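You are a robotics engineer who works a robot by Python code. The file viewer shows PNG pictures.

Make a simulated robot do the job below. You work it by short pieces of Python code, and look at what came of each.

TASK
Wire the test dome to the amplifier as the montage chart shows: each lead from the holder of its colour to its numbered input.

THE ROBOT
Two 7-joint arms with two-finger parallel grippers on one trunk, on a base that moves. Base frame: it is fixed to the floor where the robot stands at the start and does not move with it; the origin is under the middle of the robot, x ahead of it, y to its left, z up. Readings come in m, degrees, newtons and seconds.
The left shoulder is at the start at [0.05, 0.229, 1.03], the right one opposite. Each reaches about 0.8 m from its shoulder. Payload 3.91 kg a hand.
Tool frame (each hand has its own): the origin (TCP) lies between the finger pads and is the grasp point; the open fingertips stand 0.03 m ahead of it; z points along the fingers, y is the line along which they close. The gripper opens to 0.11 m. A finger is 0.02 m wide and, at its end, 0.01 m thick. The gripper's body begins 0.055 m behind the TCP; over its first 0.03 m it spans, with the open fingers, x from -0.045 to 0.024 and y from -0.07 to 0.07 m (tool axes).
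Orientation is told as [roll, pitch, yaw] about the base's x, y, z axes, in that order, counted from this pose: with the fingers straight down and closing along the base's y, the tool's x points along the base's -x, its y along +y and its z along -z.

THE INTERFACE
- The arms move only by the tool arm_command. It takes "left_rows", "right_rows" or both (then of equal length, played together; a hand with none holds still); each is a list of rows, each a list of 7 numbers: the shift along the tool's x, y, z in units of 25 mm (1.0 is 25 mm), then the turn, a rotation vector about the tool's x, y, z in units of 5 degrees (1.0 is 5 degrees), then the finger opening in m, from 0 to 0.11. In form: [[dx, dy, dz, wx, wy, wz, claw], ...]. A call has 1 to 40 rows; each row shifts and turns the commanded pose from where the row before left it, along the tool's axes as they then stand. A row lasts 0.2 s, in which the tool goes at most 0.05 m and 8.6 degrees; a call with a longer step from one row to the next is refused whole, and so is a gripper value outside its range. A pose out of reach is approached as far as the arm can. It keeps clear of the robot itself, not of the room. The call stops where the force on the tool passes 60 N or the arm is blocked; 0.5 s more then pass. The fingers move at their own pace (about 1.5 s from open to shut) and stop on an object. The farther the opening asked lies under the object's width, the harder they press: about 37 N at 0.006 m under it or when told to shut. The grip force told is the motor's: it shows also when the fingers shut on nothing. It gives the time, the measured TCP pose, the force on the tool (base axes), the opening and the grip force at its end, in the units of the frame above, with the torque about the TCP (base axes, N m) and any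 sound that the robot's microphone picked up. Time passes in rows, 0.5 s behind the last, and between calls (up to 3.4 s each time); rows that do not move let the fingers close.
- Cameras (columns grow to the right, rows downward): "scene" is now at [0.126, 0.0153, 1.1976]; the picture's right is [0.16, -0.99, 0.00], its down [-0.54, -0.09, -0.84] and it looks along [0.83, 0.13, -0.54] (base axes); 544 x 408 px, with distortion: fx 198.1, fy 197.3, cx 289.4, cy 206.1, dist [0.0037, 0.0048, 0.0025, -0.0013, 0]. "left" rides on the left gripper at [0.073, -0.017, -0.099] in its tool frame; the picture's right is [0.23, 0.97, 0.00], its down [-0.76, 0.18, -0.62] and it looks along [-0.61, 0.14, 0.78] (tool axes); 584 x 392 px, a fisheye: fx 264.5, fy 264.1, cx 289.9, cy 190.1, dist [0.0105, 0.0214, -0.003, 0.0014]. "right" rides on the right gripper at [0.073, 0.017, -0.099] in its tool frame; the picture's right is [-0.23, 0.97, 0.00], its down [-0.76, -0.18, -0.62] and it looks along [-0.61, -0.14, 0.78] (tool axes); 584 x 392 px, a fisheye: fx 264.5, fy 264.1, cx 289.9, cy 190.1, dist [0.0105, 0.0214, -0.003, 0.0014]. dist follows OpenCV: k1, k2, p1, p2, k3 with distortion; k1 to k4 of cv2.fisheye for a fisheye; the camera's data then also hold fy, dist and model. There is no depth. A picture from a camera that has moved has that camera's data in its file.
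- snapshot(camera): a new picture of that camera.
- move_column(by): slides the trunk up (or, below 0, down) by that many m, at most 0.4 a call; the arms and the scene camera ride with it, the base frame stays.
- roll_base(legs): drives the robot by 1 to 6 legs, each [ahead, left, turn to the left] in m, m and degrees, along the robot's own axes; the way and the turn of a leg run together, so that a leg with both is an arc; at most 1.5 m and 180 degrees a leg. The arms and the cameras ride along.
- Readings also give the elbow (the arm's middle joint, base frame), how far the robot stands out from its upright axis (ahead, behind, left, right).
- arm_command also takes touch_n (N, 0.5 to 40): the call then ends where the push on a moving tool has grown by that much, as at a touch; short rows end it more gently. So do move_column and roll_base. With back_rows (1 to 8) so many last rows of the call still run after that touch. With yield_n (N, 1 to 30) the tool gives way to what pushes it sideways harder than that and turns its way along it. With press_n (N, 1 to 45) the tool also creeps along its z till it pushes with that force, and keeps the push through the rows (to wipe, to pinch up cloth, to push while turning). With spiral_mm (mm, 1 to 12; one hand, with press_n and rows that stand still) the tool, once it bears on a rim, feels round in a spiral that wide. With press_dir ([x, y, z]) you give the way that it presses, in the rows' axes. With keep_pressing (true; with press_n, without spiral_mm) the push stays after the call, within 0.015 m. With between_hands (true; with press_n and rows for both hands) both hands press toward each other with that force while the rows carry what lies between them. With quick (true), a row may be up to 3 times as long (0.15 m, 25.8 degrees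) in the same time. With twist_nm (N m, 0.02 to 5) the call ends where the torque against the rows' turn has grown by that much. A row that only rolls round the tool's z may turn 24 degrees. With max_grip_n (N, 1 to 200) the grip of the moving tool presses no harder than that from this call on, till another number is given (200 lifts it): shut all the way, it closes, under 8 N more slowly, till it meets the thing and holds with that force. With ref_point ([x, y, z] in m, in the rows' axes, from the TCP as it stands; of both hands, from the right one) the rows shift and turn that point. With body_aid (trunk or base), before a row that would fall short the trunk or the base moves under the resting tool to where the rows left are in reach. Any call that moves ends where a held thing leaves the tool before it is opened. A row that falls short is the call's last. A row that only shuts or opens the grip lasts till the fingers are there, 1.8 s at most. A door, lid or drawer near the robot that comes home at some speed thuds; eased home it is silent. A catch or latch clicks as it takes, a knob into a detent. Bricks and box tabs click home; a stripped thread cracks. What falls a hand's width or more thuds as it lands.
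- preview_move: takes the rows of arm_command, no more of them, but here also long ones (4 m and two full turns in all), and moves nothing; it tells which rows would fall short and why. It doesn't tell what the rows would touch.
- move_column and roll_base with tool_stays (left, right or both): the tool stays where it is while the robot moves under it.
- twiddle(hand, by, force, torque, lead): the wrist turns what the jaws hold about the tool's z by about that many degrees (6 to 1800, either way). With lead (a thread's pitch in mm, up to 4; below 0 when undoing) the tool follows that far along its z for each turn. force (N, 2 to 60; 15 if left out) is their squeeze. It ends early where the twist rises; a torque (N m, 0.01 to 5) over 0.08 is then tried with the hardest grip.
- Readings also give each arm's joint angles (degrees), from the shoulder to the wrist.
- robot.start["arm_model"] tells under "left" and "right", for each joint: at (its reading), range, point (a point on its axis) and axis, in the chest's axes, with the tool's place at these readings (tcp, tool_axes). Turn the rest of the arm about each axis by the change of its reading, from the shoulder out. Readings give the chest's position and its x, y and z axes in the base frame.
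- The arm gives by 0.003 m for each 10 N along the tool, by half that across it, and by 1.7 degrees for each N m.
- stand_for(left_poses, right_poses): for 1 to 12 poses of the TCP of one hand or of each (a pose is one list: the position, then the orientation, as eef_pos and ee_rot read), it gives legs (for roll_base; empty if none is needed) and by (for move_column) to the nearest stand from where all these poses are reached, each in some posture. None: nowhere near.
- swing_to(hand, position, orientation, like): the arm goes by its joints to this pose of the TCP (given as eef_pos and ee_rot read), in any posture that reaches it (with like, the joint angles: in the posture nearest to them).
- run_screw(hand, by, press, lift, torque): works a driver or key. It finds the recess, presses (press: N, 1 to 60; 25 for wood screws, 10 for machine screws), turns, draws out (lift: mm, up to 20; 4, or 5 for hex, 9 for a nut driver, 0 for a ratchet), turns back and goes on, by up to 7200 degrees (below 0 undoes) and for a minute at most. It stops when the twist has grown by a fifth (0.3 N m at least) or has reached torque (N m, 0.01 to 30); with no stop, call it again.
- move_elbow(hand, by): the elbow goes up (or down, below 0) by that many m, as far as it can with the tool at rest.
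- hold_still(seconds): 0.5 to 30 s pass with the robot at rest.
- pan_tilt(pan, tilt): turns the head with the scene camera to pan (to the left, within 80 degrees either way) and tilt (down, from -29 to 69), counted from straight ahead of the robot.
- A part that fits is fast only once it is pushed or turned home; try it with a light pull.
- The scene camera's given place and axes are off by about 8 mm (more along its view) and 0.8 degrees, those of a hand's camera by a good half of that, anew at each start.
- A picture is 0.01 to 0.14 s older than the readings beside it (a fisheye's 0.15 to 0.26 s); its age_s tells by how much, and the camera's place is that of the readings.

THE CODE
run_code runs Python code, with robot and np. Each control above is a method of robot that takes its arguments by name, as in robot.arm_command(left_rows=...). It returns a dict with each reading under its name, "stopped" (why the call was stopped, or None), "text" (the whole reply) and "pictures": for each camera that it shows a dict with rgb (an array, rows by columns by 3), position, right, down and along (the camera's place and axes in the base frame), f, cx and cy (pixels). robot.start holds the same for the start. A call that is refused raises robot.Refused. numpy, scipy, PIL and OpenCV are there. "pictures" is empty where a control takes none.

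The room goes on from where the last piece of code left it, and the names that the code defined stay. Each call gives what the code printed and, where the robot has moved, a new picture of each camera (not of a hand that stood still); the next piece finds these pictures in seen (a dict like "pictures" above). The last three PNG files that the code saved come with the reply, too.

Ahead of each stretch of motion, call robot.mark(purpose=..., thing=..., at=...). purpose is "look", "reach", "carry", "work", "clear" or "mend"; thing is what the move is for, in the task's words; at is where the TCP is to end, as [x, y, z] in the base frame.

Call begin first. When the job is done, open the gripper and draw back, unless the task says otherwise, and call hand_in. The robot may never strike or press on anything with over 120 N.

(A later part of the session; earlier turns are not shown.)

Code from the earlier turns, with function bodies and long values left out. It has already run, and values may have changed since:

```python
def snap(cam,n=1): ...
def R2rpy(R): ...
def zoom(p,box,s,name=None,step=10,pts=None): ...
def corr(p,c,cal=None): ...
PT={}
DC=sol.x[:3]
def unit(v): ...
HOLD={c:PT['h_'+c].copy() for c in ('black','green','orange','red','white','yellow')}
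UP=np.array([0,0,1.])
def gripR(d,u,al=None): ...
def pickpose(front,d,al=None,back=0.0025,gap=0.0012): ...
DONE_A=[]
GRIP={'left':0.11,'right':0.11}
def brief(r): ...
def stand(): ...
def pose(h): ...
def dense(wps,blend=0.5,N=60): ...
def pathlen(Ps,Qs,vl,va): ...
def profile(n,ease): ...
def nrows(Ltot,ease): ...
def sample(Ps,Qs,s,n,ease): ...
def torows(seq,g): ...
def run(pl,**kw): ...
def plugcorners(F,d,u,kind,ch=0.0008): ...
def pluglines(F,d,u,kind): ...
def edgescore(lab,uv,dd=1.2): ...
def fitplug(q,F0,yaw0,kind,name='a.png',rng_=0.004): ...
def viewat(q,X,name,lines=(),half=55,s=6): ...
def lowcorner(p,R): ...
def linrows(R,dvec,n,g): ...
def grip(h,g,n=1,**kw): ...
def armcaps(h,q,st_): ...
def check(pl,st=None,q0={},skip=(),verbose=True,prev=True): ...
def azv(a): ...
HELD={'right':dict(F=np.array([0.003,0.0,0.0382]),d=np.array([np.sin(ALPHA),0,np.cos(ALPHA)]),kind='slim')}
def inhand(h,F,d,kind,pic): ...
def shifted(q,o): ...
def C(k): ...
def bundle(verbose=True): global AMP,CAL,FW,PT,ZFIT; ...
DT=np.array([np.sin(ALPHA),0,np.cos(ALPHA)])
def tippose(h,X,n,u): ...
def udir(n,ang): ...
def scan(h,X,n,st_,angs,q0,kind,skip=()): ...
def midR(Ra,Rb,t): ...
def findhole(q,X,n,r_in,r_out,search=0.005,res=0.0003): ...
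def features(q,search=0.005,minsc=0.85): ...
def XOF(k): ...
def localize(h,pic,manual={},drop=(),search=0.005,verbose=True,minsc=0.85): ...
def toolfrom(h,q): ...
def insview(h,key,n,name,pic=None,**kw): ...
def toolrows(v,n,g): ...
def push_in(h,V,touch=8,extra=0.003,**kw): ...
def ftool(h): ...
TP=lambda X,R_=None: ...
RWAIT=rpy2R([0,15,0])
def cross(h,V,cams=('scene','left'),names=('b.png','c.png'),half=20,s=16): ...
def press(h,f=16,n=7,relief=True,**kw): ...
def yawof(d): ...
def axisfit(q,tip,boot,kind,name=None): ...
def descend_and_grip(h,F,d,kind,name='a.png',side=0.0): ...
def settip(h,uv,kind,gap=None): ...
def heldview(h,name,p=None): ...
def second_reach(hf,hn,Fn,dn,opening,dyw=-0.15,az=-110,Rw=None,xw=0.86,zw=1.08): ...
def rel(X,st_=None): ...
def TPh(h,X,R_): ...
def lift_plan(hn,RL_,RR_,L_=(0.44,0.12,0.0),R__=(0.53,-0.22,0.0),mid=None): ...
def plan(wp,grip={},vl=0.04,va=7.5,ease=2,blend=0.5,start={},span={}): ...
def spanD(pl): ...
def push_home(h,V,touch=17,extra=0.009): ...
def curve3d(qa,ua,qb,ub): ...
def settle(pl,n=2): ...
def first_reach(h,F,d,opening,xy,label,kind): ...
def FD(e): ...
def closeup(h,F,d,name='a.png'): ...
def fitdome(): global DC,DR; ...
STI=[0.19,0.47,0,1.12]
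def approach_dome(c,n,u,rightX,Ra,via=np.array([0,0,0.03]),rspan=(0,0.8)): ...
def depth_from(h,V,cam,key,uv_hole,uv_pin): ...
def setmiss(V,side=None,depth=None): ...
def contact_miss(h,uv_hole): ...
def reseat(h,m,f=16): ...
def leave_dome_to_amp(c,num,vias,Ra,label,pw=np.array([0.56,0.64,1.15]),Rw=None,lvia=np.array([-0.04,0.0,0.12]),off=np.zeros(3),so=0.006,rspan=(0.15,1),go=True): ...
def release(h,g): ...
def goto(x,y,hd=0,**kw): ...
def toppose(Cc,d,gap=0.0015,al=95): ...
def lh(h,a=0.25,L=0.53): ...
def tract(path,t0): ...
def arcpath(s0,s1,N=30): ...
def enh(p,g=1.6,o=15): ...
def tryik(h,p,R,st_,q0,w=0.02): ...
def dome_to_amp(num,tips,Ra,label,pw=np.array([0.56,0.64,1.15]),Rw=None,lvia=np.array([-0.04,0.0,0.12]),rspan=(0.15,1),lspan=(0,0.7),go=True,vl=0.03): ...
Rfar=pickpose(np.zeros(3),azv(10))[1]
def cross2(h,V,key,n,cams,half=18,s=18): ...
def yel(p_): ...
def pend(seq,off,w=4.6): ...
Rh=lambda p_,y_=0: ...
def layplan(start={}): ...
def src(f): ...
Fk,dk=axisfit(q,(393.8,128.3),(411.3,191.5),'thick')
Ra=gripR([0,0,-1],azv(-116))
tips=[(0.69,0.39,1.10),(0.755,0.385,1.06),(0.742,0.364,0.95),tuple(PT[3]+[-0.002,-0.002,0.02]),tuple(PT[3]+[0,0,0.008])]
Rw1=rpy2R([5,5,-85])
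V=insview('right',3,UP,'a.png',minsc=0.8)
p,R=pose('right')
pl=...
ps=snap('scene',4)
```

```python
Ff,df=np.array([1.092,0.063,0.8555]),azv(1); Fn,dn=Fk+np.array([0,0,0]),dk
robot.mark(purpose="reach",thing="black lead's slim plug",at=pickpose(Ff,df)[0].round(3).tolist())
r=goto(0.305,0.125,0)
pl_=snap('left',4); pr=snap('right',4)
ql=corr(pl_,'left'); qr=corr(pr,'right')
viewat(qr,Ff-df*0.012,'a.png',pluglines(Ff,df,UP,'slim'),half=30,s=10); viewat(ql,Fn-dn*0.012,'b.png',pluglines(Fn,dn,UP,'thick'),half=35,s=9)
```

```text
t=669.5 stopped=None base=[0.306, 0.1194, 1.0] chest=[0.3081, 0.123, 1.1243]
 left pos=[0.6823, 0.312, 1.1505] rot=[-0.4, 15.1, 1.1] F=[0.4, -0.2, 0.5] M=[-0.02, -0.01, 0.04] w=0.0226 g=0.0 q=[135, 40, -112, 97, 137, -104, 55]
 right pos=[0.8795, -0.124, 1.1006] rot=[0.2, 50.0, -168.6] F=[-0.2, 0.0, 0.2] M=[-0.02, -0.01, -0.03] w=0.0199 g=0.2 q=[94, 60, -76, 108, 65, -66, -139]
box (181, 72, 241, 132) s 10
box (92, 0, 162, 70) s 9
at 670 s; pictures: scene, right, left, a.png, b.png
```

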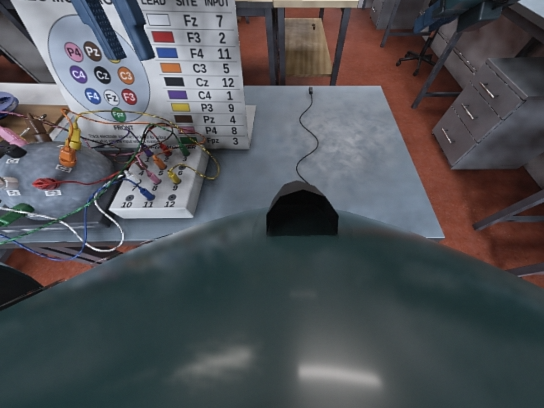

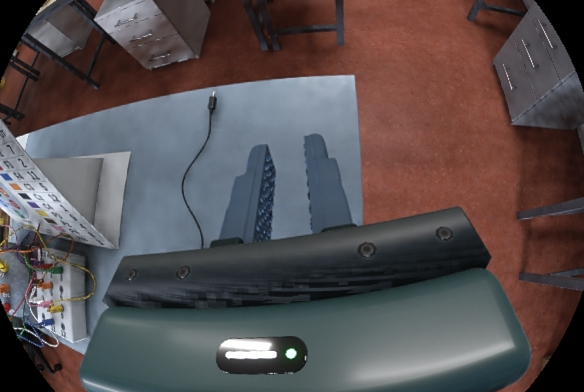

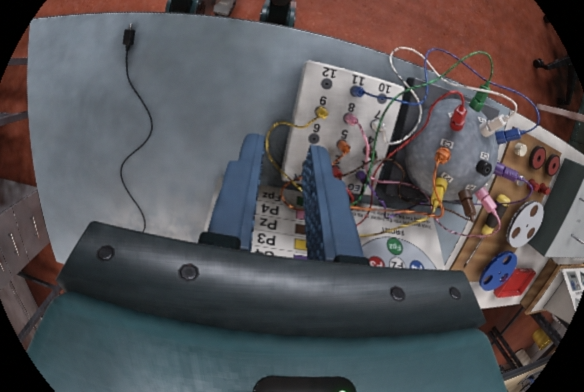

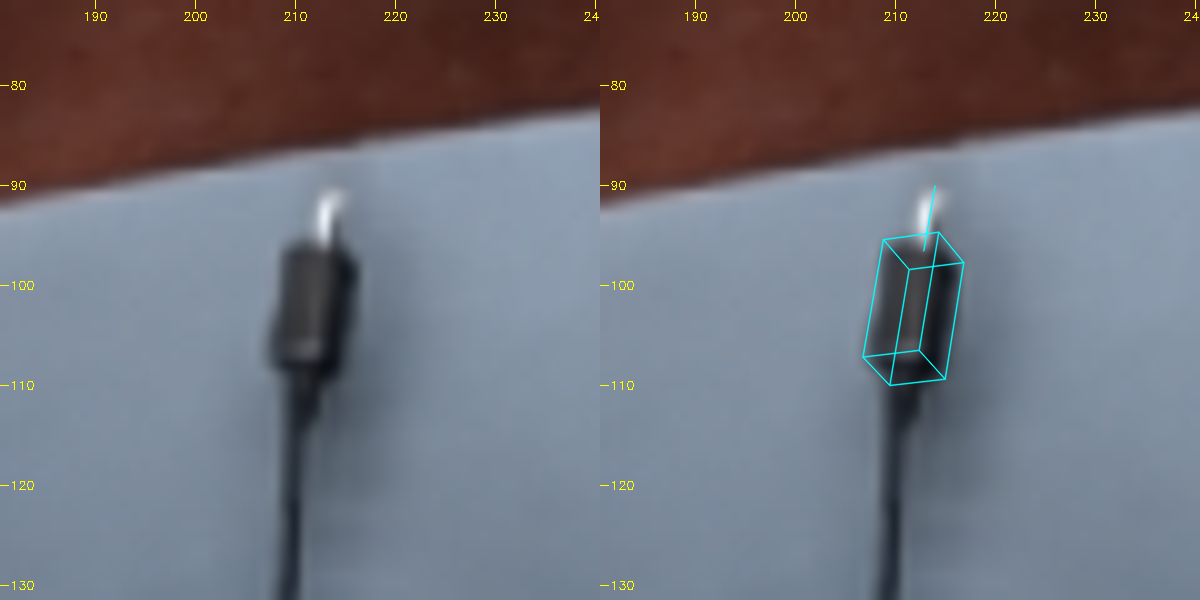

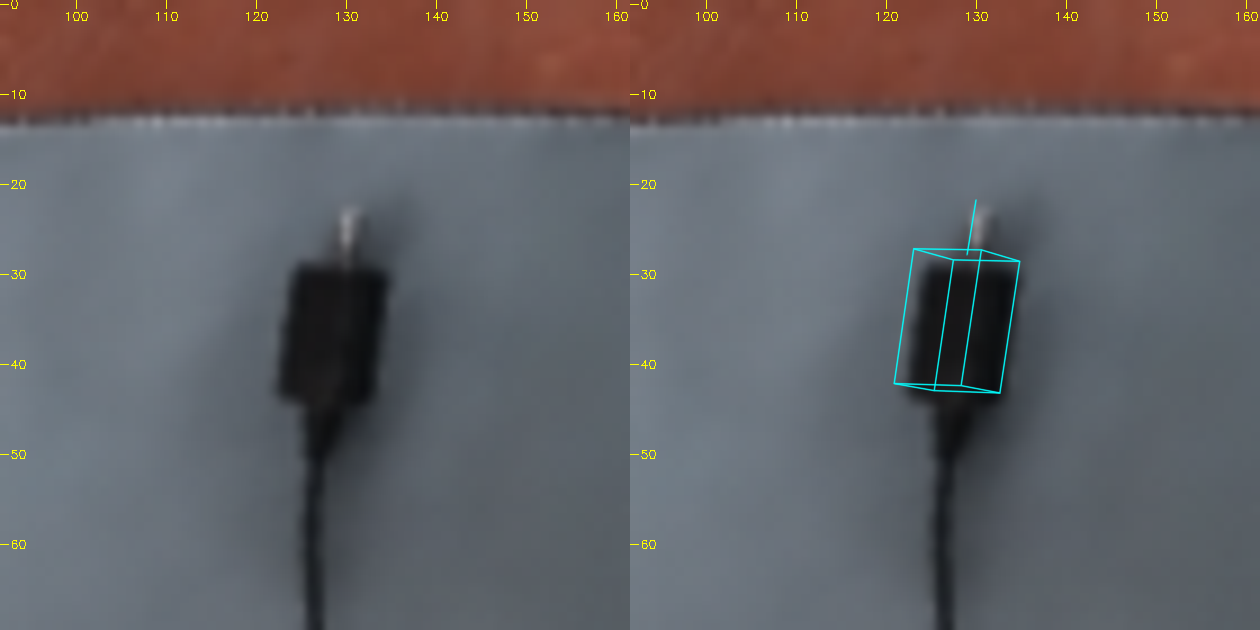

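```python
pg,Rg=pickpose(Ff,df)
pl=plan({'right':[(pg+np.array([-0.04,-0.02,0.10]),Rg),(pg+np.array([-0.003,0,0.028]),Rg)]},grip={'right':0.024},vl=0.035)
check(pl,prev=False)
r=run(settle(pl,1)); pic=closeup('right',Ff,df)
```

```text
right rows 12 marg 28 err 0.000 q [  79.    5.  -87.   43.   42.  -47. -124.] {'fing': (0.029, 'table', 11), 'body': (0.057, 'table', 11), 'cam': (0.156, 'table', 11), 'arm': (0.103, 'table', 11)}
arm-arm 0.225 at 7
t=672.5 stopped=None base=[0.3062, 0.1191, 1.0] chest=[0.3085, 0.1225, 1.1243]
 left pos=[0.6831, 0.3125, 1.1485] rot=[-0.4, 15.1, 1.1] F=[-0.7, 0.1, 0.3] M=[0.0, -0.01, 0.01] w=0.0226 g=0.1 q=[135, 40, -112, 97, 137, -104, 55]
 right pos=[1.0552, 0.0662, 0.9044] rot=[-0.2, 49.9, -179.1] F=[0.3, -0.2, 0.0] M=[0.0, 0.03, -0.02] w=0.0237 g=0.0 q=[78, 5, -85, 43, 40, -48, -125]
  >right joints allow a turn about the tool's z of: [340.0, -50.0]
at 673 s; pictures: scene, right, a.png
```

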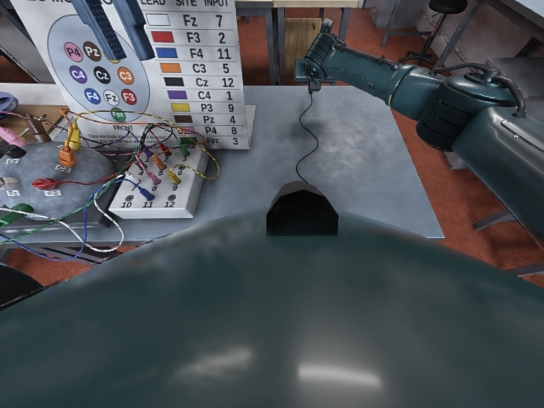

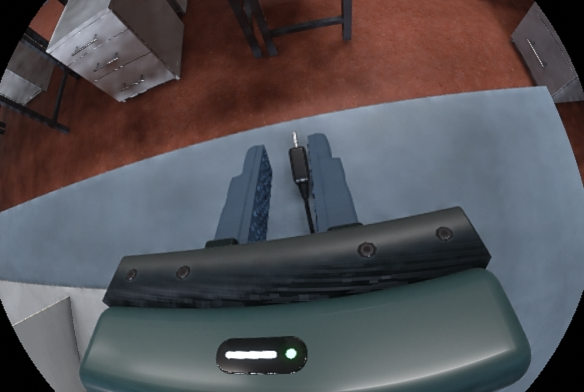

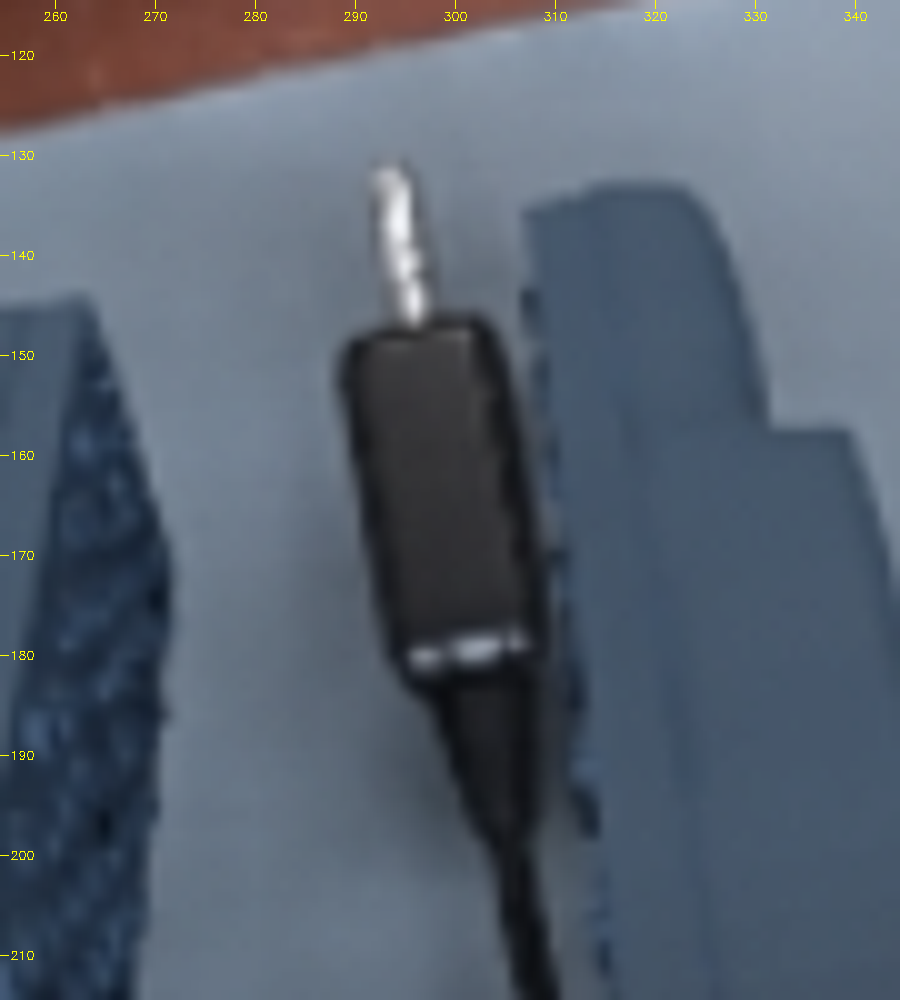

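```python
F,d=axisfit(corr(pic,'right'),(293.4,130.3),(305.0,198.3),'slim','b.png')
descend_and_grip('right',F-d*0.001,d,'slim')
```

```text
plug front [1.0936 0.0637 0.8555] yaw 1.5 len 0.0507
box (244, 108, 354, 218) s 6
t=675.5 stopped=None base=[0.3062, 0.1191, 1.0] chest=[0.3085, 0.1225, 1.1243]
 left pos=[0.6831, 0.3125, 1.1486] rot=[-0.4, 15.1, 1.1] F=[0.1, -0.6, 1.2] M=[-0.02, 0.0, -0.02] w=0.0226 g=0.0 q=[135, 40, -112, 97, 137, -104, 55]
 right pos=[1.0624, 0.0643, 0.8768] rot=[-0.3, 49.9, -178.8] F=[-0.7, 0.2, 0.8] M=[-0.01, -0.03, -0.03] w=0.0237 g=0.0 q=[76, 2, -85, 36, 40, -43, -127]
  >right joints allow a turn about the tool's z of: [340.0, -50.0]
  >a touch in row 10; it went on from row 15
low corner z 0.8504
t=676.5 stopped=None base=[0.3062, 0.1191, 1.0] chest=[0.3085, 0.1225, 1.1243]
 left pos=[0.6831, 0.3125, 1.1485] rot=[-0.4, 15.1, 1.1] F=[0.1, -0.4, 0.1] M=[0.03, 0.02, -0.01] w=0.0226 g=0.0 q=[135, 40, -112, 97, 137, -104, 55]
 right pos=[1.0624, 0.0644, 0.8769] rot=[-0.2, 49.9, -178.8] F=[0.3, 0.1, 0.4] M=[-0.01, 0.02, -0.01] w=0.0107 g=37.0 q=[76, 2, -85, 36, 40, -43, -127]
  >right joints allow a turn about the tool's z of: [340.0, -50.0]
right tip [ 0.0116 -0.0001  0.0511] front [ 0.0026 -0.0001  0.0403]
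at 677 s; pictures: scene, right, b.png, a.png
```

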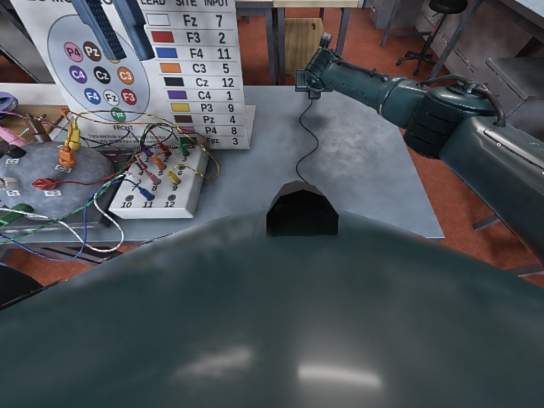

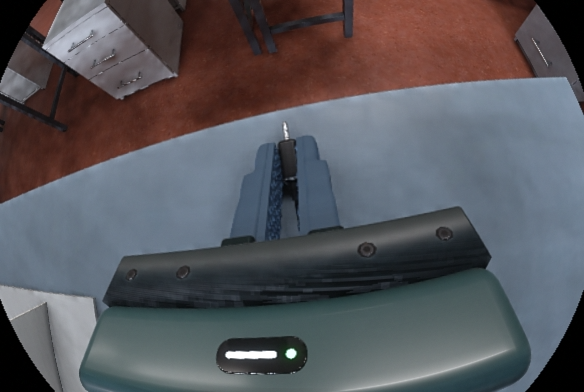

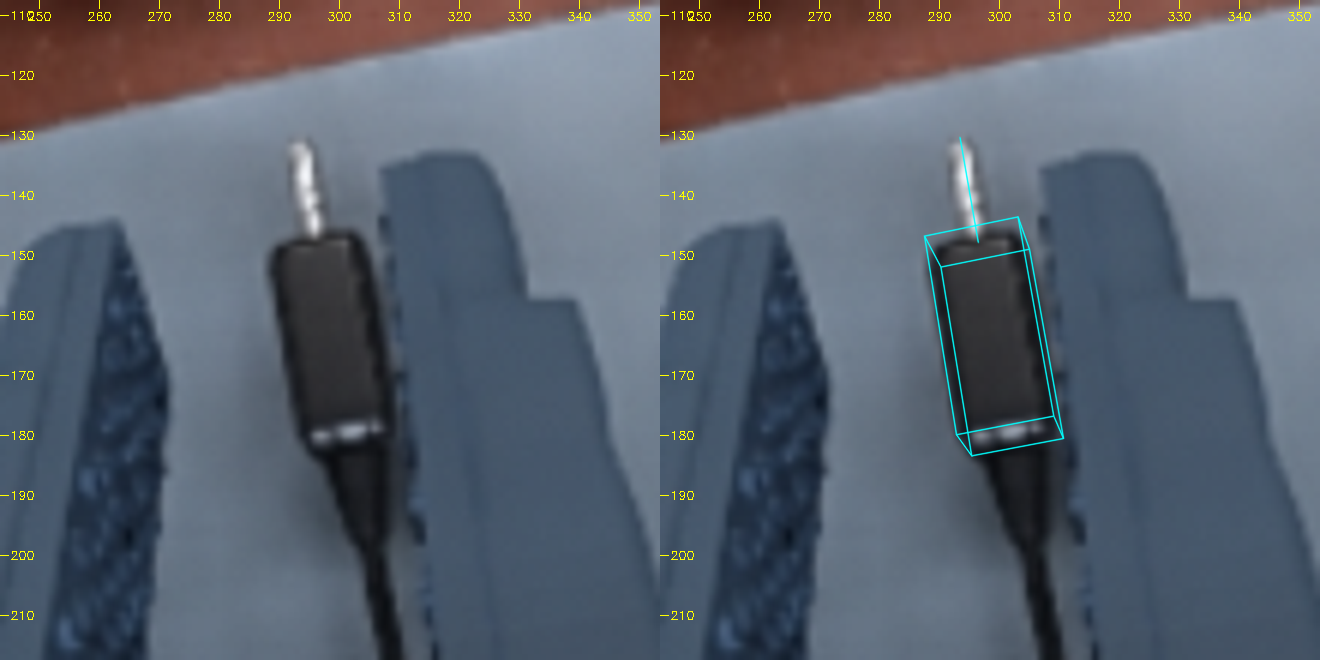

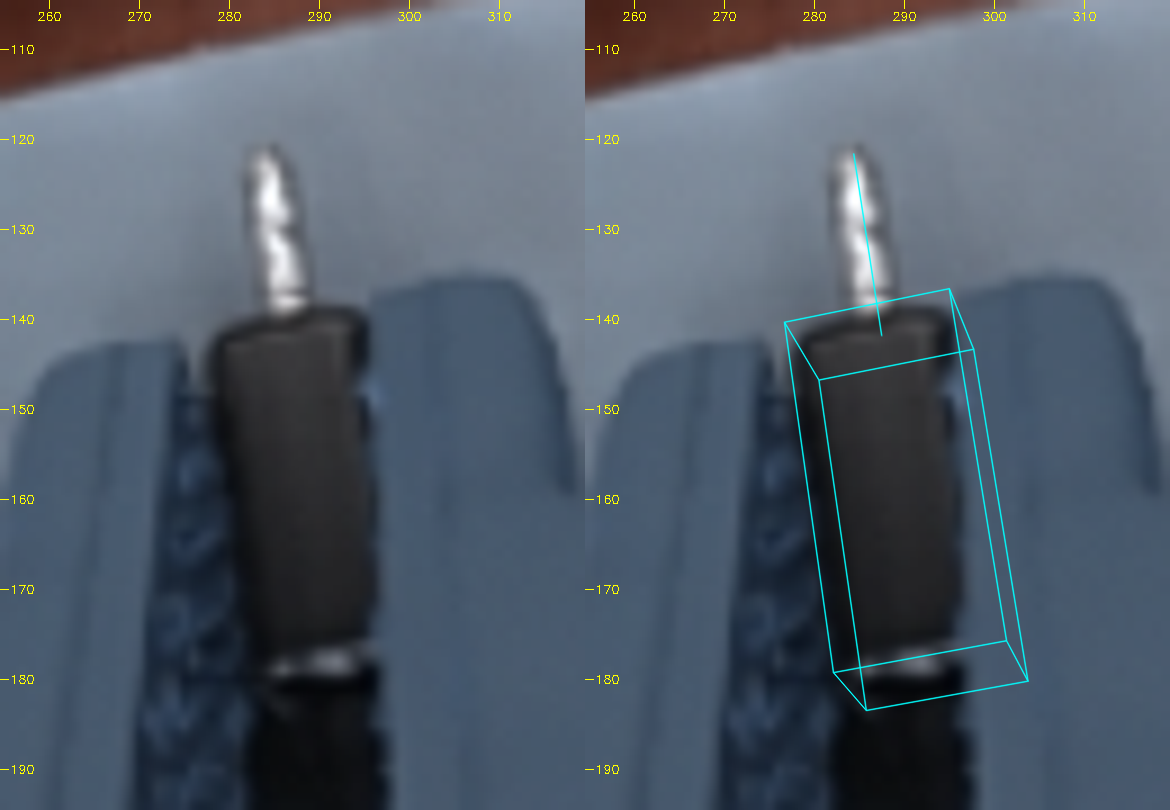

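```python
settip('right',(283.9,120.7),'slim')
c='black'; n=unit(HOLD[c]-DC); print(n)
scan('left',HOLD[c],n,STI,[70,90,105,120,135,150,165,180],[80,50,-70,100,100,-70,0],'thick',('h'+c,))
for a in (90,120,150): print(a,R2rpy(gripR(-n,udir(n,a))))
for az in (-150,-135,-120,-105):
    Ra=gripR([0,0,-1],azv(az)); p_,R_=TPh('right',PT[12]-np.array([0,0,0.014]),Ra); print(az,end=' '); tryik('right',p_,R_,STI,[60,20,-90,70,100,-60,60],0.011)
```

```text
right tip [ 0.012  -0.0003  0.0515] front [ 0.003  -0.0003  0.0408]
[0.0023 0.0078 1.    ]
70 q [ 83.  45. -72.  85. 122. -88. -69.] m27 wrist [0.71 0.74 1.16] cam [0.7  0.75 1.04] {'fing': (0.018, 'dome'), 'body': (0.057, 'hpurple'), 'cam': (0.072, 'hpurple'), 'arm': (0.102, 'hpurple')}
90 q [ 76.  52. -64.  98. 113. -78. -46.] m37 wrist [0.66 0.75 1.16] cam [0.65 0.75 1.04] {'fing': (0.018, 'dome'), 'body': (0.058, 'hpurple'), 'cam': (0.068, 'hpurple'), 'arm': (0.097, 'hpurple')}
105 q [ 75.  57. -63. 108. 105. -70. -27.] m36 wrist [0.63 0.75 1.16] cam [0.61 0.74 1.04] {'fing': (0.018, 'dome'), 'body': (0.058, 'hpurple'), 'cam': (0.069, 'hpurple'), 'arm': (0.098, 'hpurple')}
120 q [ 76.  60. -65. 116.  93. -65.  -5.] m28 wrist [0.59 0.73 1.16] cam [0.58 0.72 1.05] {'fing': (0.018, 'dome'), 'body': (0.057, 'hpurple'), 'cam': (0.073, 'hblue'), 'arm': (0.104, 'hpurple')}
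135 q [ 81.  60. -71. 123.  80. -63.  19.] m21 wrist [0.56 0.71 1.16] cam [0.55 0.69 1.05] {'fing': (0.018, 'dome'), 'body': (0.052, 'hwhite'), 'cam': (0.069, 'hblue'), 'arm': (0.105, 'hblue')}
150 q [ 87.  58. -77. 128.  68. -68.  44.] m16 wrist [0.54 0.68 1.16] cam [0.53 0.66 1.05] {'fing': (0.018, 'dome'), 'body': (0.048, 'hwhite'), 'cam': (0.07, 'hblue'), 'arm': (0.1, 'hwhite')}
165 q [ 95.  52. -87. 130.  61. -76.  67.] m14 wrist [0.53 0.64 1.16] cam [0.52 0.63 1.05] {'fing': (0.018, 'dome'), 'body': (0.046, 'hwhite'), 'cam': (0.07, 'hwhite'), 'arm': (0.093, 'hwhite')}
180 q [104.  45. -96. 129.  61. -83.  88.] m15 wrist [0.52 0.61 1.16] cam [0.52 0.59 1.05] {'fing': (0.018, 'dome'), 'body': (0.046, 'hwhite'), 'cam': (0.068, 'hwhite'), 'arm': (0.09, 'hwhite')}
90 [ -0.1734 -40.4443 -89.8886]
120 [ -0.4413 -40.3181 -59.7159]
150 [ -0.5895 -40.1065 -29.6212]
-150 right [0.605 0.354 0.926] [ -0. -40.  30.] [ 68.  54. -78. 135.  46. -70.  54.] 0.000 0.0 m 9.0 {'fing': (0.003, 'amp'), 'body': (0.068, 'amp'), 'cam': (0.1, 'table'), 'arm': (0.116, 'amp')}
-135 right [0.608 0.349 0.926] [  0. -40.  45.] [ 62.  58. -69. 132.  58. -61.  29.] 0.000 0.0 m 12.0 {'fing': (0.003, 'amp'), 'body': (0.068, 'amp'), 'cam': (0.089, 'table'), 'arm': (0.116, 'amp')}
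-120 right [0.613 0.345 0.926] [ -0. -40.  60.] [ 59.  59. -64. 125.  75. -58.   2.] 0.000 0.0 m 19.0 {'fing': (0.003, 'amp'), 'body': (0.069, 'amp'), 'cam': (0.084, 'table'), 'arm': (0.117, 'amp')}
-105 right [0.619 0.343 0.926] [  0. -40.  75.] [ 59.  57. -62. 117.  90. -61. -22.] 0.000 0.0 m 27.0 {'fing': (0.003, 'amp'), 'body': (0.072, 'amp'), 'cam': (0.084, 'table'), 'arm': (0.121, 'amp')}
at 677 s; pictures: none, as the robot has not moved
```

```python
u=udir(n,112); Ri=gripR(-n,u); Ra=gripR([0,0,-1],azv(-115))
Fn=Fk+np.array([0.001,0.0008,0])
pl,pn=second_reach('right','left',Fn,dn,0.026,dyw=-0.17,az=-115,xw=0.84,zw=1.09)
check(pl)
print(np.round([np.linalg.norm(a[0]+a[1]@HELD['right']['F']-Fn) for a in pl['seq']['right']],2))
robot.mark(purpose="reach",thing="black lead's thick electrode",at=pn.round(3).tolist())
r=run(settle(pl,1)); print(r['left_elbow'])
pic=closeup('left',Fn,dn)
```

```text
right rows 24 marg 27 err 0.000 q [ 88.  58. -66.  91. 109. -77. -30.] {'fing': (0.01, 'table', 0), 'body': (0.038, 'table', 0), 'cam': (0.137, 'table', 0), 'arm': (0.084, 'table', 0)}
left rows 24 marg 8 err 0.000 q [ 78.  -0. -92.  72. 128. -99.  75.] {'fing': (0.029, 'table', 23), 'body': (0.057, 'table', 23), 'cam': (0.156, 'table', 23), 'arm': (0.084, 'a9', 23)}
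arm-arm 0.104 at 22
preview: every row is in reach
[0.5  0.5  0.5  0.49 0.48 0.47 0.46 0.45 0.44 0.43 0.43 0.42 0.41 0.41 0.4  0.39 0.39 0.38 0.38 0.37 0.37 0.36 0.36 0.36 0.36]
t=681.9 stopped=None base=[0.3062, 0.1191, 1.0] chest=[0.3085, 0.1225, 1.1245]
 left pos=[0.622, 0.0547, 0.9075] rot=[0.2, 49.8, 1.6] F=[0.0, 0.9, 0.0] M=[0.0, 0.02, -0.03] w=0.026 g=0.1 q=[89, -2, -107, 73, 142, -91, 68]
 right pos=[0.8412, -0.1058, 1.0907] rot=[-0.1, -39.8, 65.0] F=[-0.1, 0.7, -0.6] M=[0.01, 0.0, 0.02] w=0.0107 g=36.4 q=[71, 50, -40, 91, 96, -90, -26]
  >left joints allow a turn about the tool's z of: [250.0, -110.0]
  >right joints allow a turn about the tool's z of: [200.0, -140.0]
[0.6675, 0.3295, 1.1119]
at 682 s; pictures: scene, right, left, a.png
```

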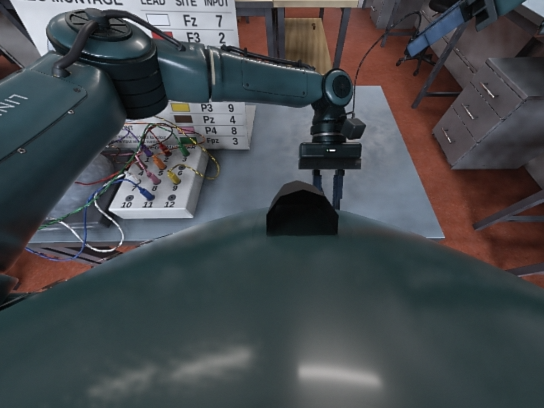

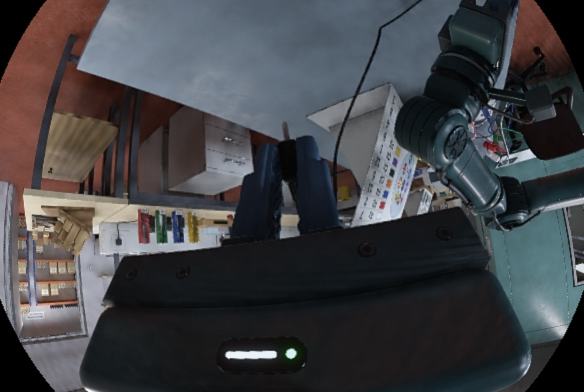

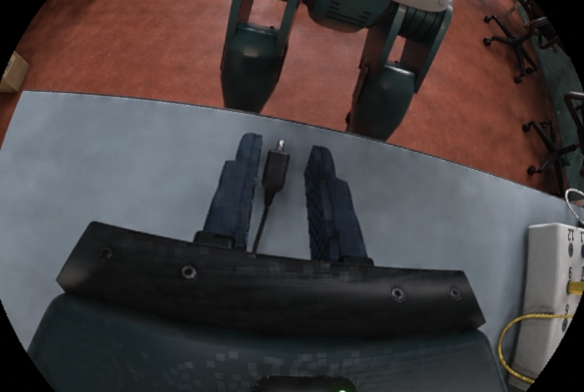

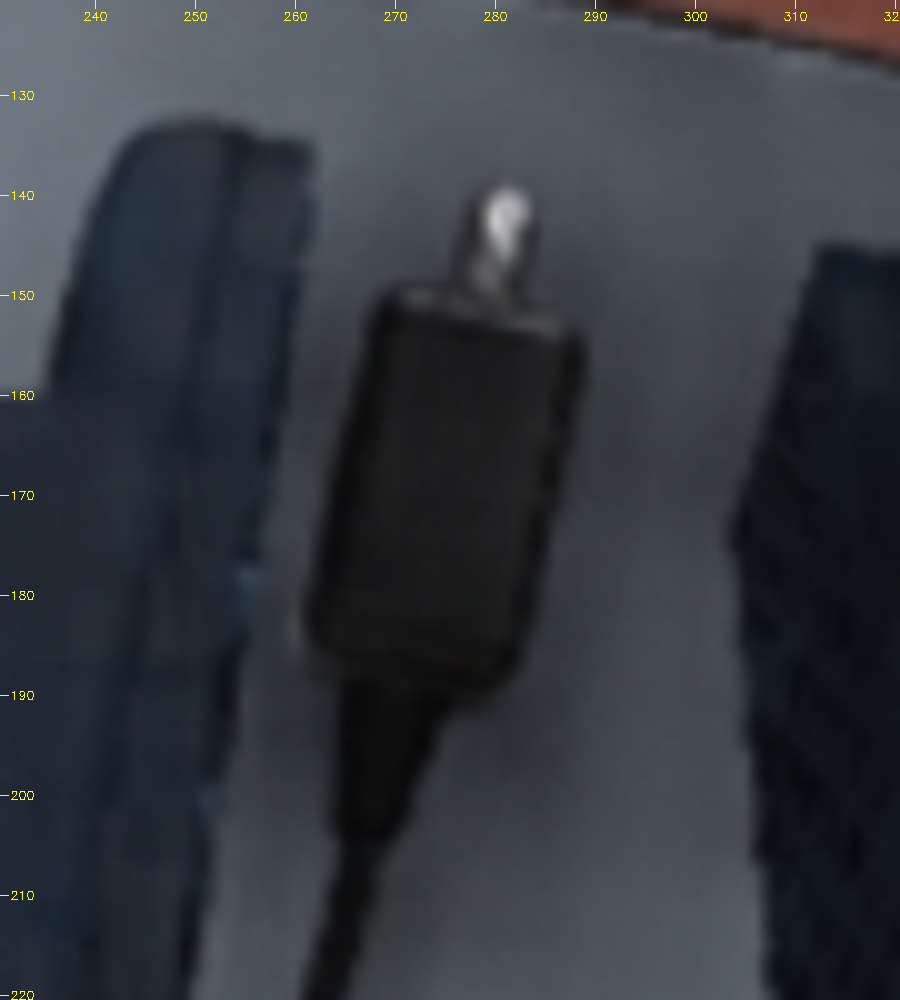

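```python
F,d=axisfit(corr(pic,'left'),(281.2,138.8),(266.9,204.6),'thick','b.png')
descend_and_grip('left',F,d,'thick')
```

```text
plug front [0.5871 0.0519 0.857 ] yaw 178.4 len 0.0461
box (219, 114, 329, 224) s 6
t=685.4 stopped=None base=[0.3062, 0.1191, 1.0] chest=[0.3084, 0.1226, 1.1188]
 left pos=[0.6203, 0.0513, 0.8777] rot=[-0.1, 50.2, -2.1] F=[0.7, 0.3, -0.8] M=[0.03, 0.02, -0.01] w=0.026 g=0.1 q=[87, -5, -109, 69, 140, -92, 63]
 right pos=[0.8414, -0.1061, 1.0907] rot=[-0.3, -39.6, 65.2] F=[-0.3, -1.1, -0.5] M=[-0.01, 0.0, -0.03] w=0.0107 g=36.9 q=[72, 50, -40, 91, 96, -90, -26]
  >left joints allow a turn about the tool's z of: [250.0, -120.0]
  >a touch in row 11; it went on from row 15
low corner z 0.8506
t=686.4 stopped=None base=[0.3062, 0.1191, 1.0] chest=[0.3084, 0.1226, 1.1188]
 left pos=[0.6192, 0.0522, 0.8775] rot=[-0.1, 50.2, -2.1] F=[0.9, 0.5, 0.2] M=[-0.02, -0.02, 0.0] w=0.0139 g=36.8 q=[87, -4, -109, 69, 140, -92, 63]
 right pos=[0.8414, -0.106, 1.0907] rot=[-0.3, -39.6, 65.2] F=[-0.5, -0.3, 0.5] M=[-0.03, 0.0, 0.0] w=0.0107 g=37.3 q=[72, 50, -40, 91, 96, -90, -26]
  >left joints allow a turn about the tool's z of: [250.0, -120.0]
left tip [0.0099 0.0001 0.0466] front [0.0035 0.0001 0.039 ]
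at 686 s; pictures: scene, left, b.png, a.png
```

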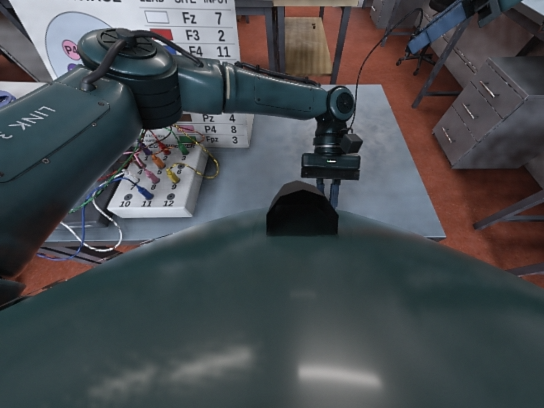

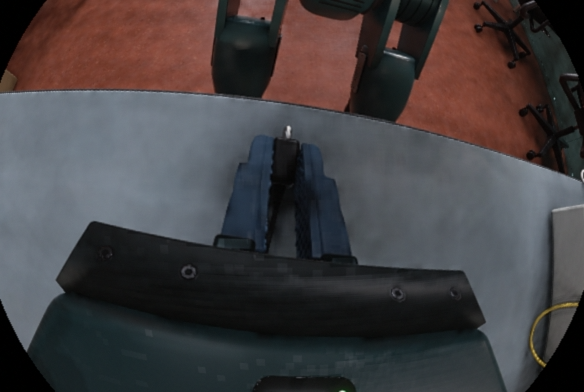

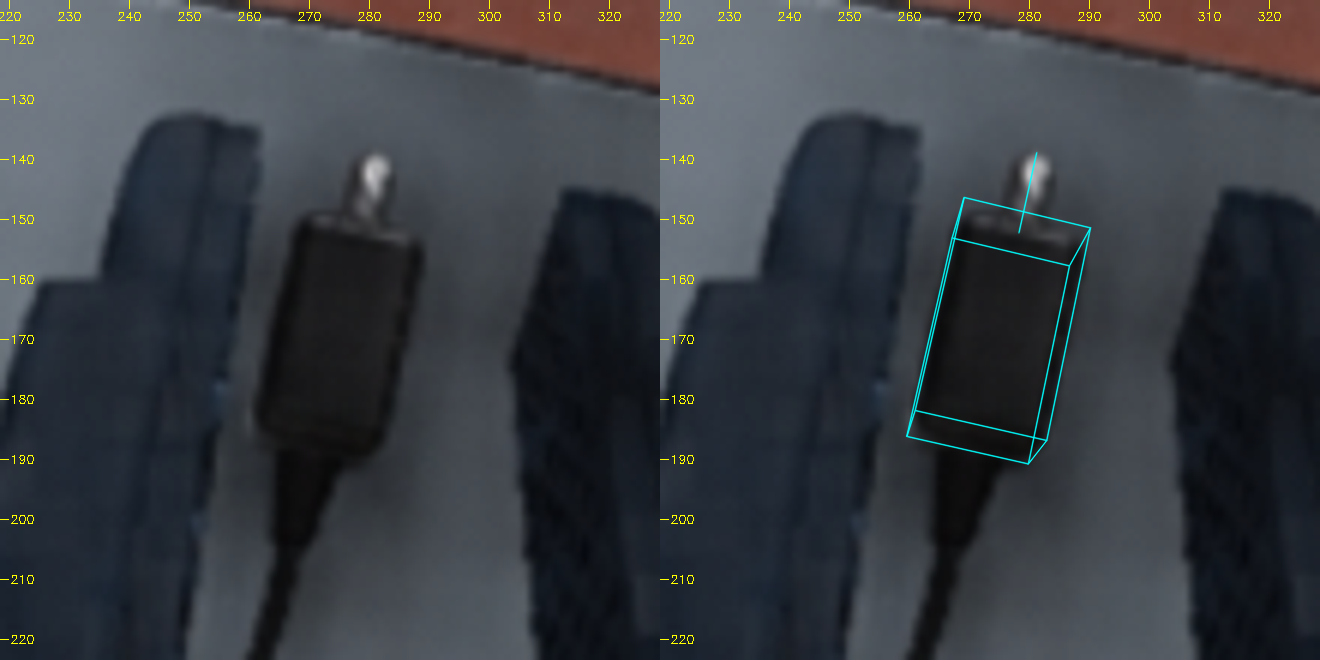

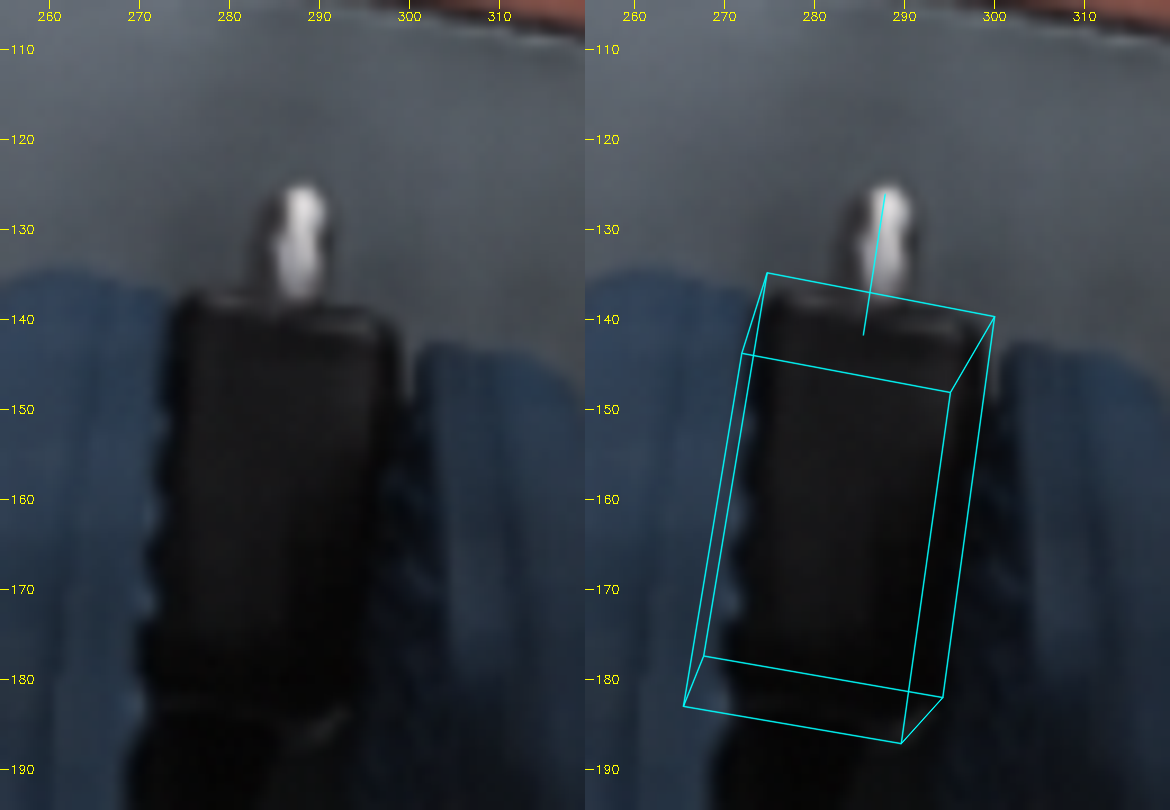

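```python
settip('left',(287.7,124.9),'thick')
pl=lift_plan('left',Ri,Ra,L_=(0.47,0.135,0.005),R__=(0.46,-0.18,0.005)); E=check(pl); spanD(pl)
```

```text
left tip [ 0.0104 -0.0001  0.0471] front [ 0.004  -0.0001  0.0395]
turn [ -6.083  -79.3093  72.4694]
left rows 20 marg 13 err 0.000 q [101.  54. -68. 101. 115. -80. -14.] {'fing': (0.01, 'table', 0), 'body': (0.037, 'table', 0), 'cam': (0.137, 'table', 0), 'arm': (0.083, 'table', 0)}
right rows 20 marg 29 err 0.000 q [102.  61. -68. 104. 116. -81. -14.] {'fing': (0.213, 'table', 0), 'body': (0.269, 'table', 0), 'cam': (0.251, 'table', 0), 'arm': (0.211, 'table', 0)}
arm-arm 0.081 at 2
preview: every row is in reach
plug distance [0.36 0.35 0.34 0.32 0.3  0.29 0.29 0.28 0.27 0.27 0.27 0.27 0.27 0.28 0.28 0.28 0.29 0.3  0.31 0.31 0.32]
at 686 s; pictures: scene
```

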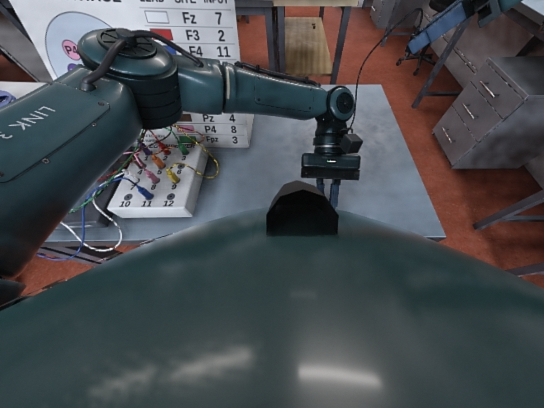

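```python
robot.mark(purpose="carry",thing="black lead to the dome and amplifier",at=pl['seq']['left'][-1][0].round(3).tolist())
r=run(pl)
```

```text
t=690.9 stopped=None base=[0.3062, 0.1191, 1.0] chest=[0.3092, 0.1227, 1.1178]
 left pos=[0.7662, 0.2849, 1.1671] rot=[0.0, -40.3, -67.9] F=[-0.1, 0.1, -0.3] M=[0.03, 0.02, -0.02] w=0.0139 g=36.9 q=[107, 55, -75, 102, 118, -76, -15]
 right pos=[0.761, -0.0747, 1.1708] rot=[0.0, -40.1, 65.1] F=[-0.1, 0.1, 0.1] M=[0.0, 0.01, 0.03] w=0.0107 g=37.3 q=[80, 51, -36, 104, 103, -97, -8]
  >left joints allow a turn about the tool's z of: [160.0, -220.0]
  >right joints allow a turn about the tool's z of: [180.0, -160.0]
at 691 s; pictures: scene, right, left
```

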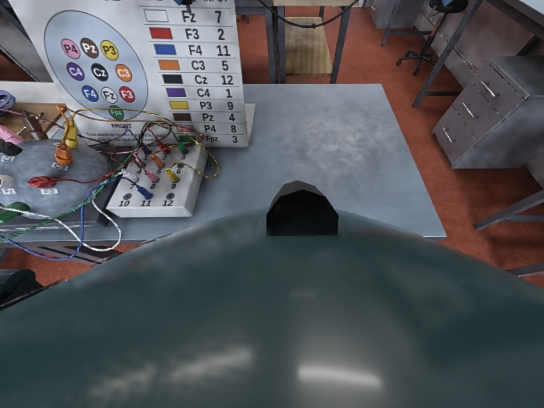

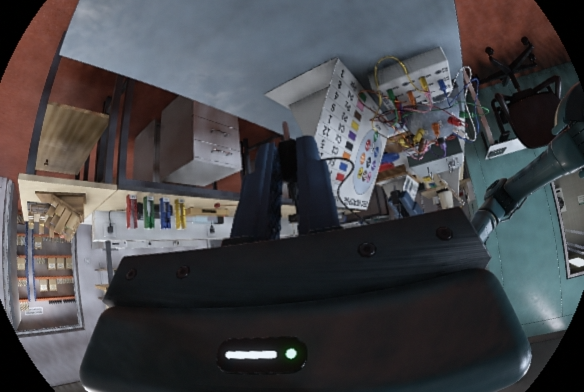

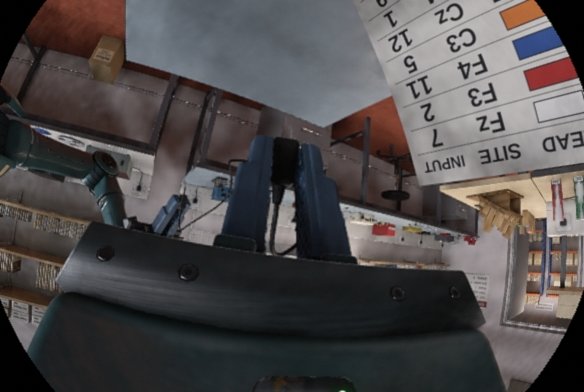

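```python
robot.mark(purpose="carry",thing="black lead to the dome and amplifier",at=[0.65,0.63,1.17])
r=goto(*STI[:3])
ps=snap('scene',4); zoom(enh(ps,1.2,0),(140,0,400,220),4,'a.png')
```

```text
t=694.7 stopped=None base=[0.189, 0.4754, 0.1] chest=[0.1931, 0.4713, 1.1174]
 left pos=[0.6521, 0.6296, 1.1665] rot=[0.0, -40.2, -68.4] F=[1.2, -0.6, -0.1] M=[0.01, 0.01, 0.0] w=0.0139 g=36.7 q=[107, 55, -75, 102, 118, -77, -15]
 right pos=[0.6427, 0.2698, 1.1711] rot=[0.0, -40.1, 64.4] F=[0.0, -0.3, -0.6] M=[-0.01, -0.02, -0.03] w=0.0107 g=37.2 q=[80, 51, -36, 104, 103, -97, -8]
at 695 s; pictures: scene, right, left, a.png
```

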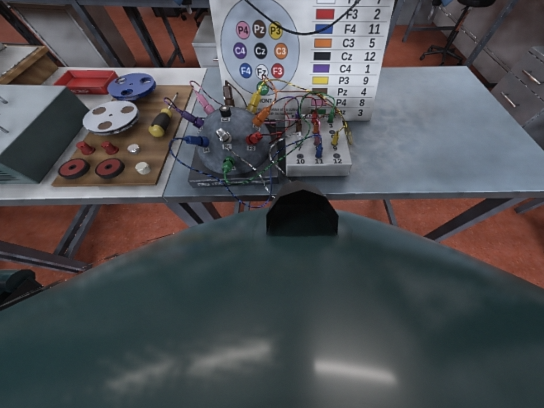

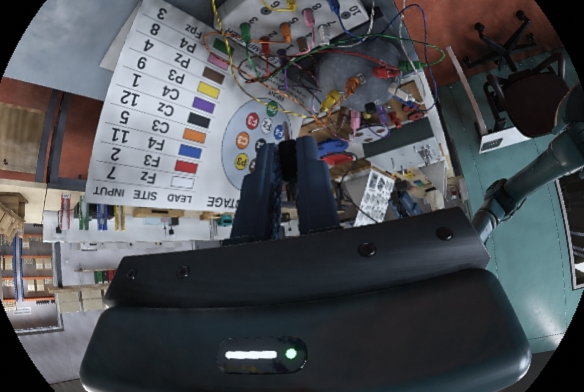

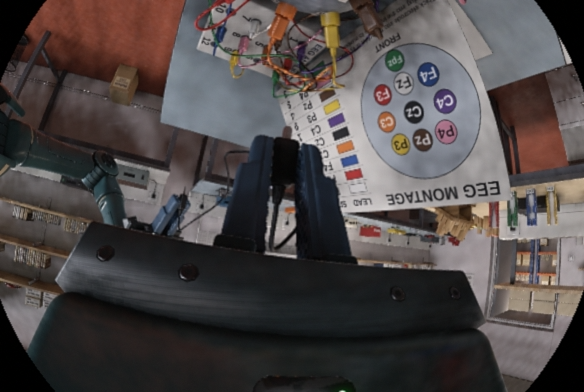

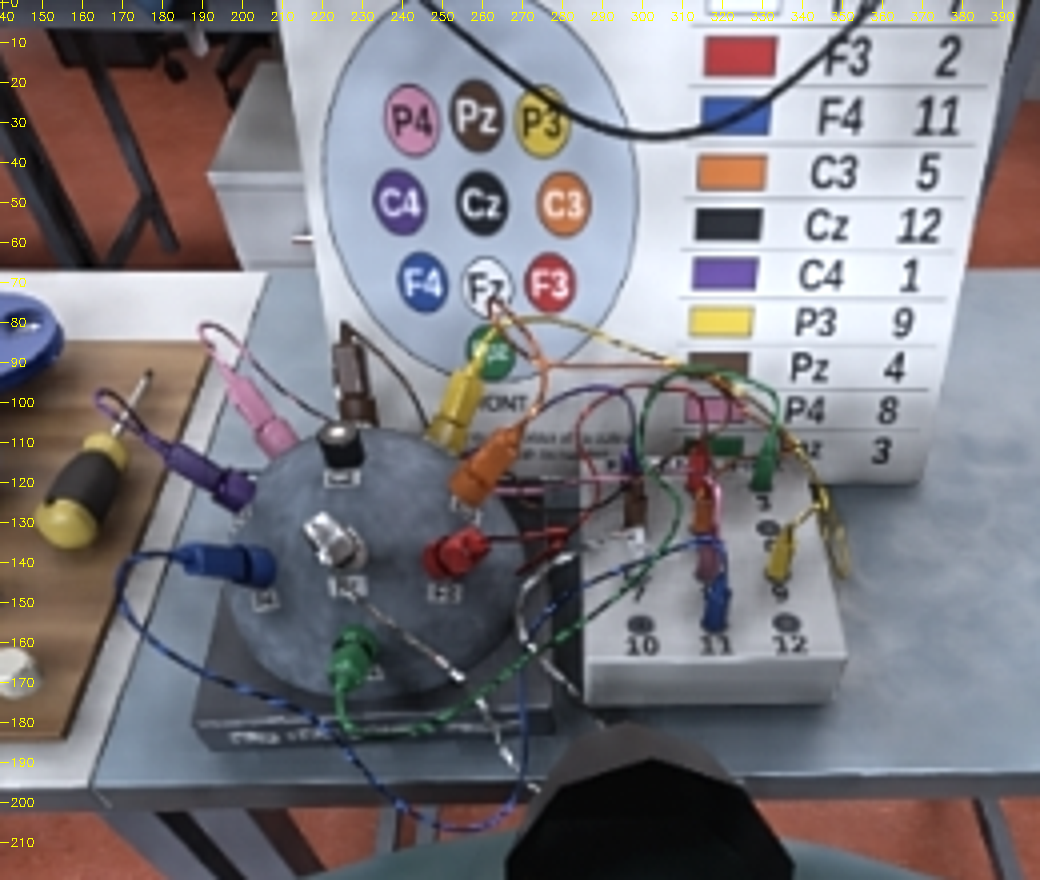

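```python
print(r['right_elbow'],r['left_elbow'])
wl=[tippose('left',HOLD[c]+n*0.04,n,u),tippose('left',HOLD[c]+n*0.008,n,u)]
pl=plan({'left':wl,'right':[TPh('right',[0.635,0.31,1.06],Ra)]},vl=0.022,span={'right':(0,0.9)})
check(pl,skip=('hblack',),prev=False); spanD(pl)
robot.mark(purpose="carry",thing="black lead's electrode to holder Cz",at=wl[-1][0].round(3).tolist())
r=run(settle(pl)); print(r['right_elbow'],r['left_elbow'])
V=insview('left','h_'+c,n,'a.png',minsc=0.75)
cross2('left',V,'h_'+c,n,('scene','right'))
```

```text
[0.4462, 0.0097, 1.0972] [0.427, 0.9468, 1.1815]
left rows 9 marg 32 err 0.000 q [ 79.  58. -64. 112. 102. -68. -16.] {'fing': (0.034, 'dome', 8), 'body': (0.073, 'hpurple', 8), 'cam': (0.085, 'hpurple', 8), 'arm': (0.116, 'hpurple', 8)}
right rows 9 marg 23 err 0.000 q [ 92.  65. -65. 115. 110. -74. -11.] {'fing': (0.164, 'a9', 8), 'body': (0.246, 'a9', 8), 'cam': (0.265, 'table', 8), 'arm': (0.238, 'table', 0)}
arm-arm 0.280 at 8
plug distance [0.32 0.32 0.31 0.31 0.31 0.31 0.31 0.31 0.31 0.31]
t=697.1 stopped=None base=[0.1889, 0.4757, 0.1] chest=[0.1921, 0.4725, 1.1166]
 left pos=[0.658, 0.6281, 1.0336] rot=[-0.2, -40.6, -67.7] F=[0.0, 0.5, 0.0] M=[0.01, -0.02, 0.06] w=0.0139 g=37.1 q=[93, 61, -82, 111, 108, -60, -19]
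 right pos=[0.6235, 0.2869, 1.106] rot=[-0.1, -40.0, 64.9] F=[-0.2, 0.2, -0.5] M=[-0.02, -0.03, 0.02] w=0.0107 g=37.0 q=[69, 56, -36, 115, 101, -88, -8]
  >left joints allow a turn about the tool's z of: [150.0, -220.0]
  >right joints allow a turn about the tool's z of: [180.0, -160.0]
[0.4215, -0.0048, 1.0655] [0.4101, 0.9645, 1.1257]
left off mm [ 0.   0.2 -0.4] [0.06 0.01 0.01] {6: [0.0, -0.1]}
box (246, 79, 326, 159) s 8
standoff 0.0077 miss side -1.8 depth -1.3 tilt 0.3
scene off mm [-0.1  0.  -0.1] [0.01 0.02 0.  ] {6: [0.0, 0.1], 10: [-0.1, 0.0], 12: [0.0, -0.0]}
box (203, 85, 239, 121) s 18
right off mm [ 0.3 -1.  -1. ] [-0.18  0.02 -0.06] {6: [0.1, -0.2], 10: [-0.0, -0.0], 12: [-0.2, 0.0]}
box (349, 131, 385, 167) s 18
at 697 s; pictures: scene, right, left, a.png, b.png, c.png
```

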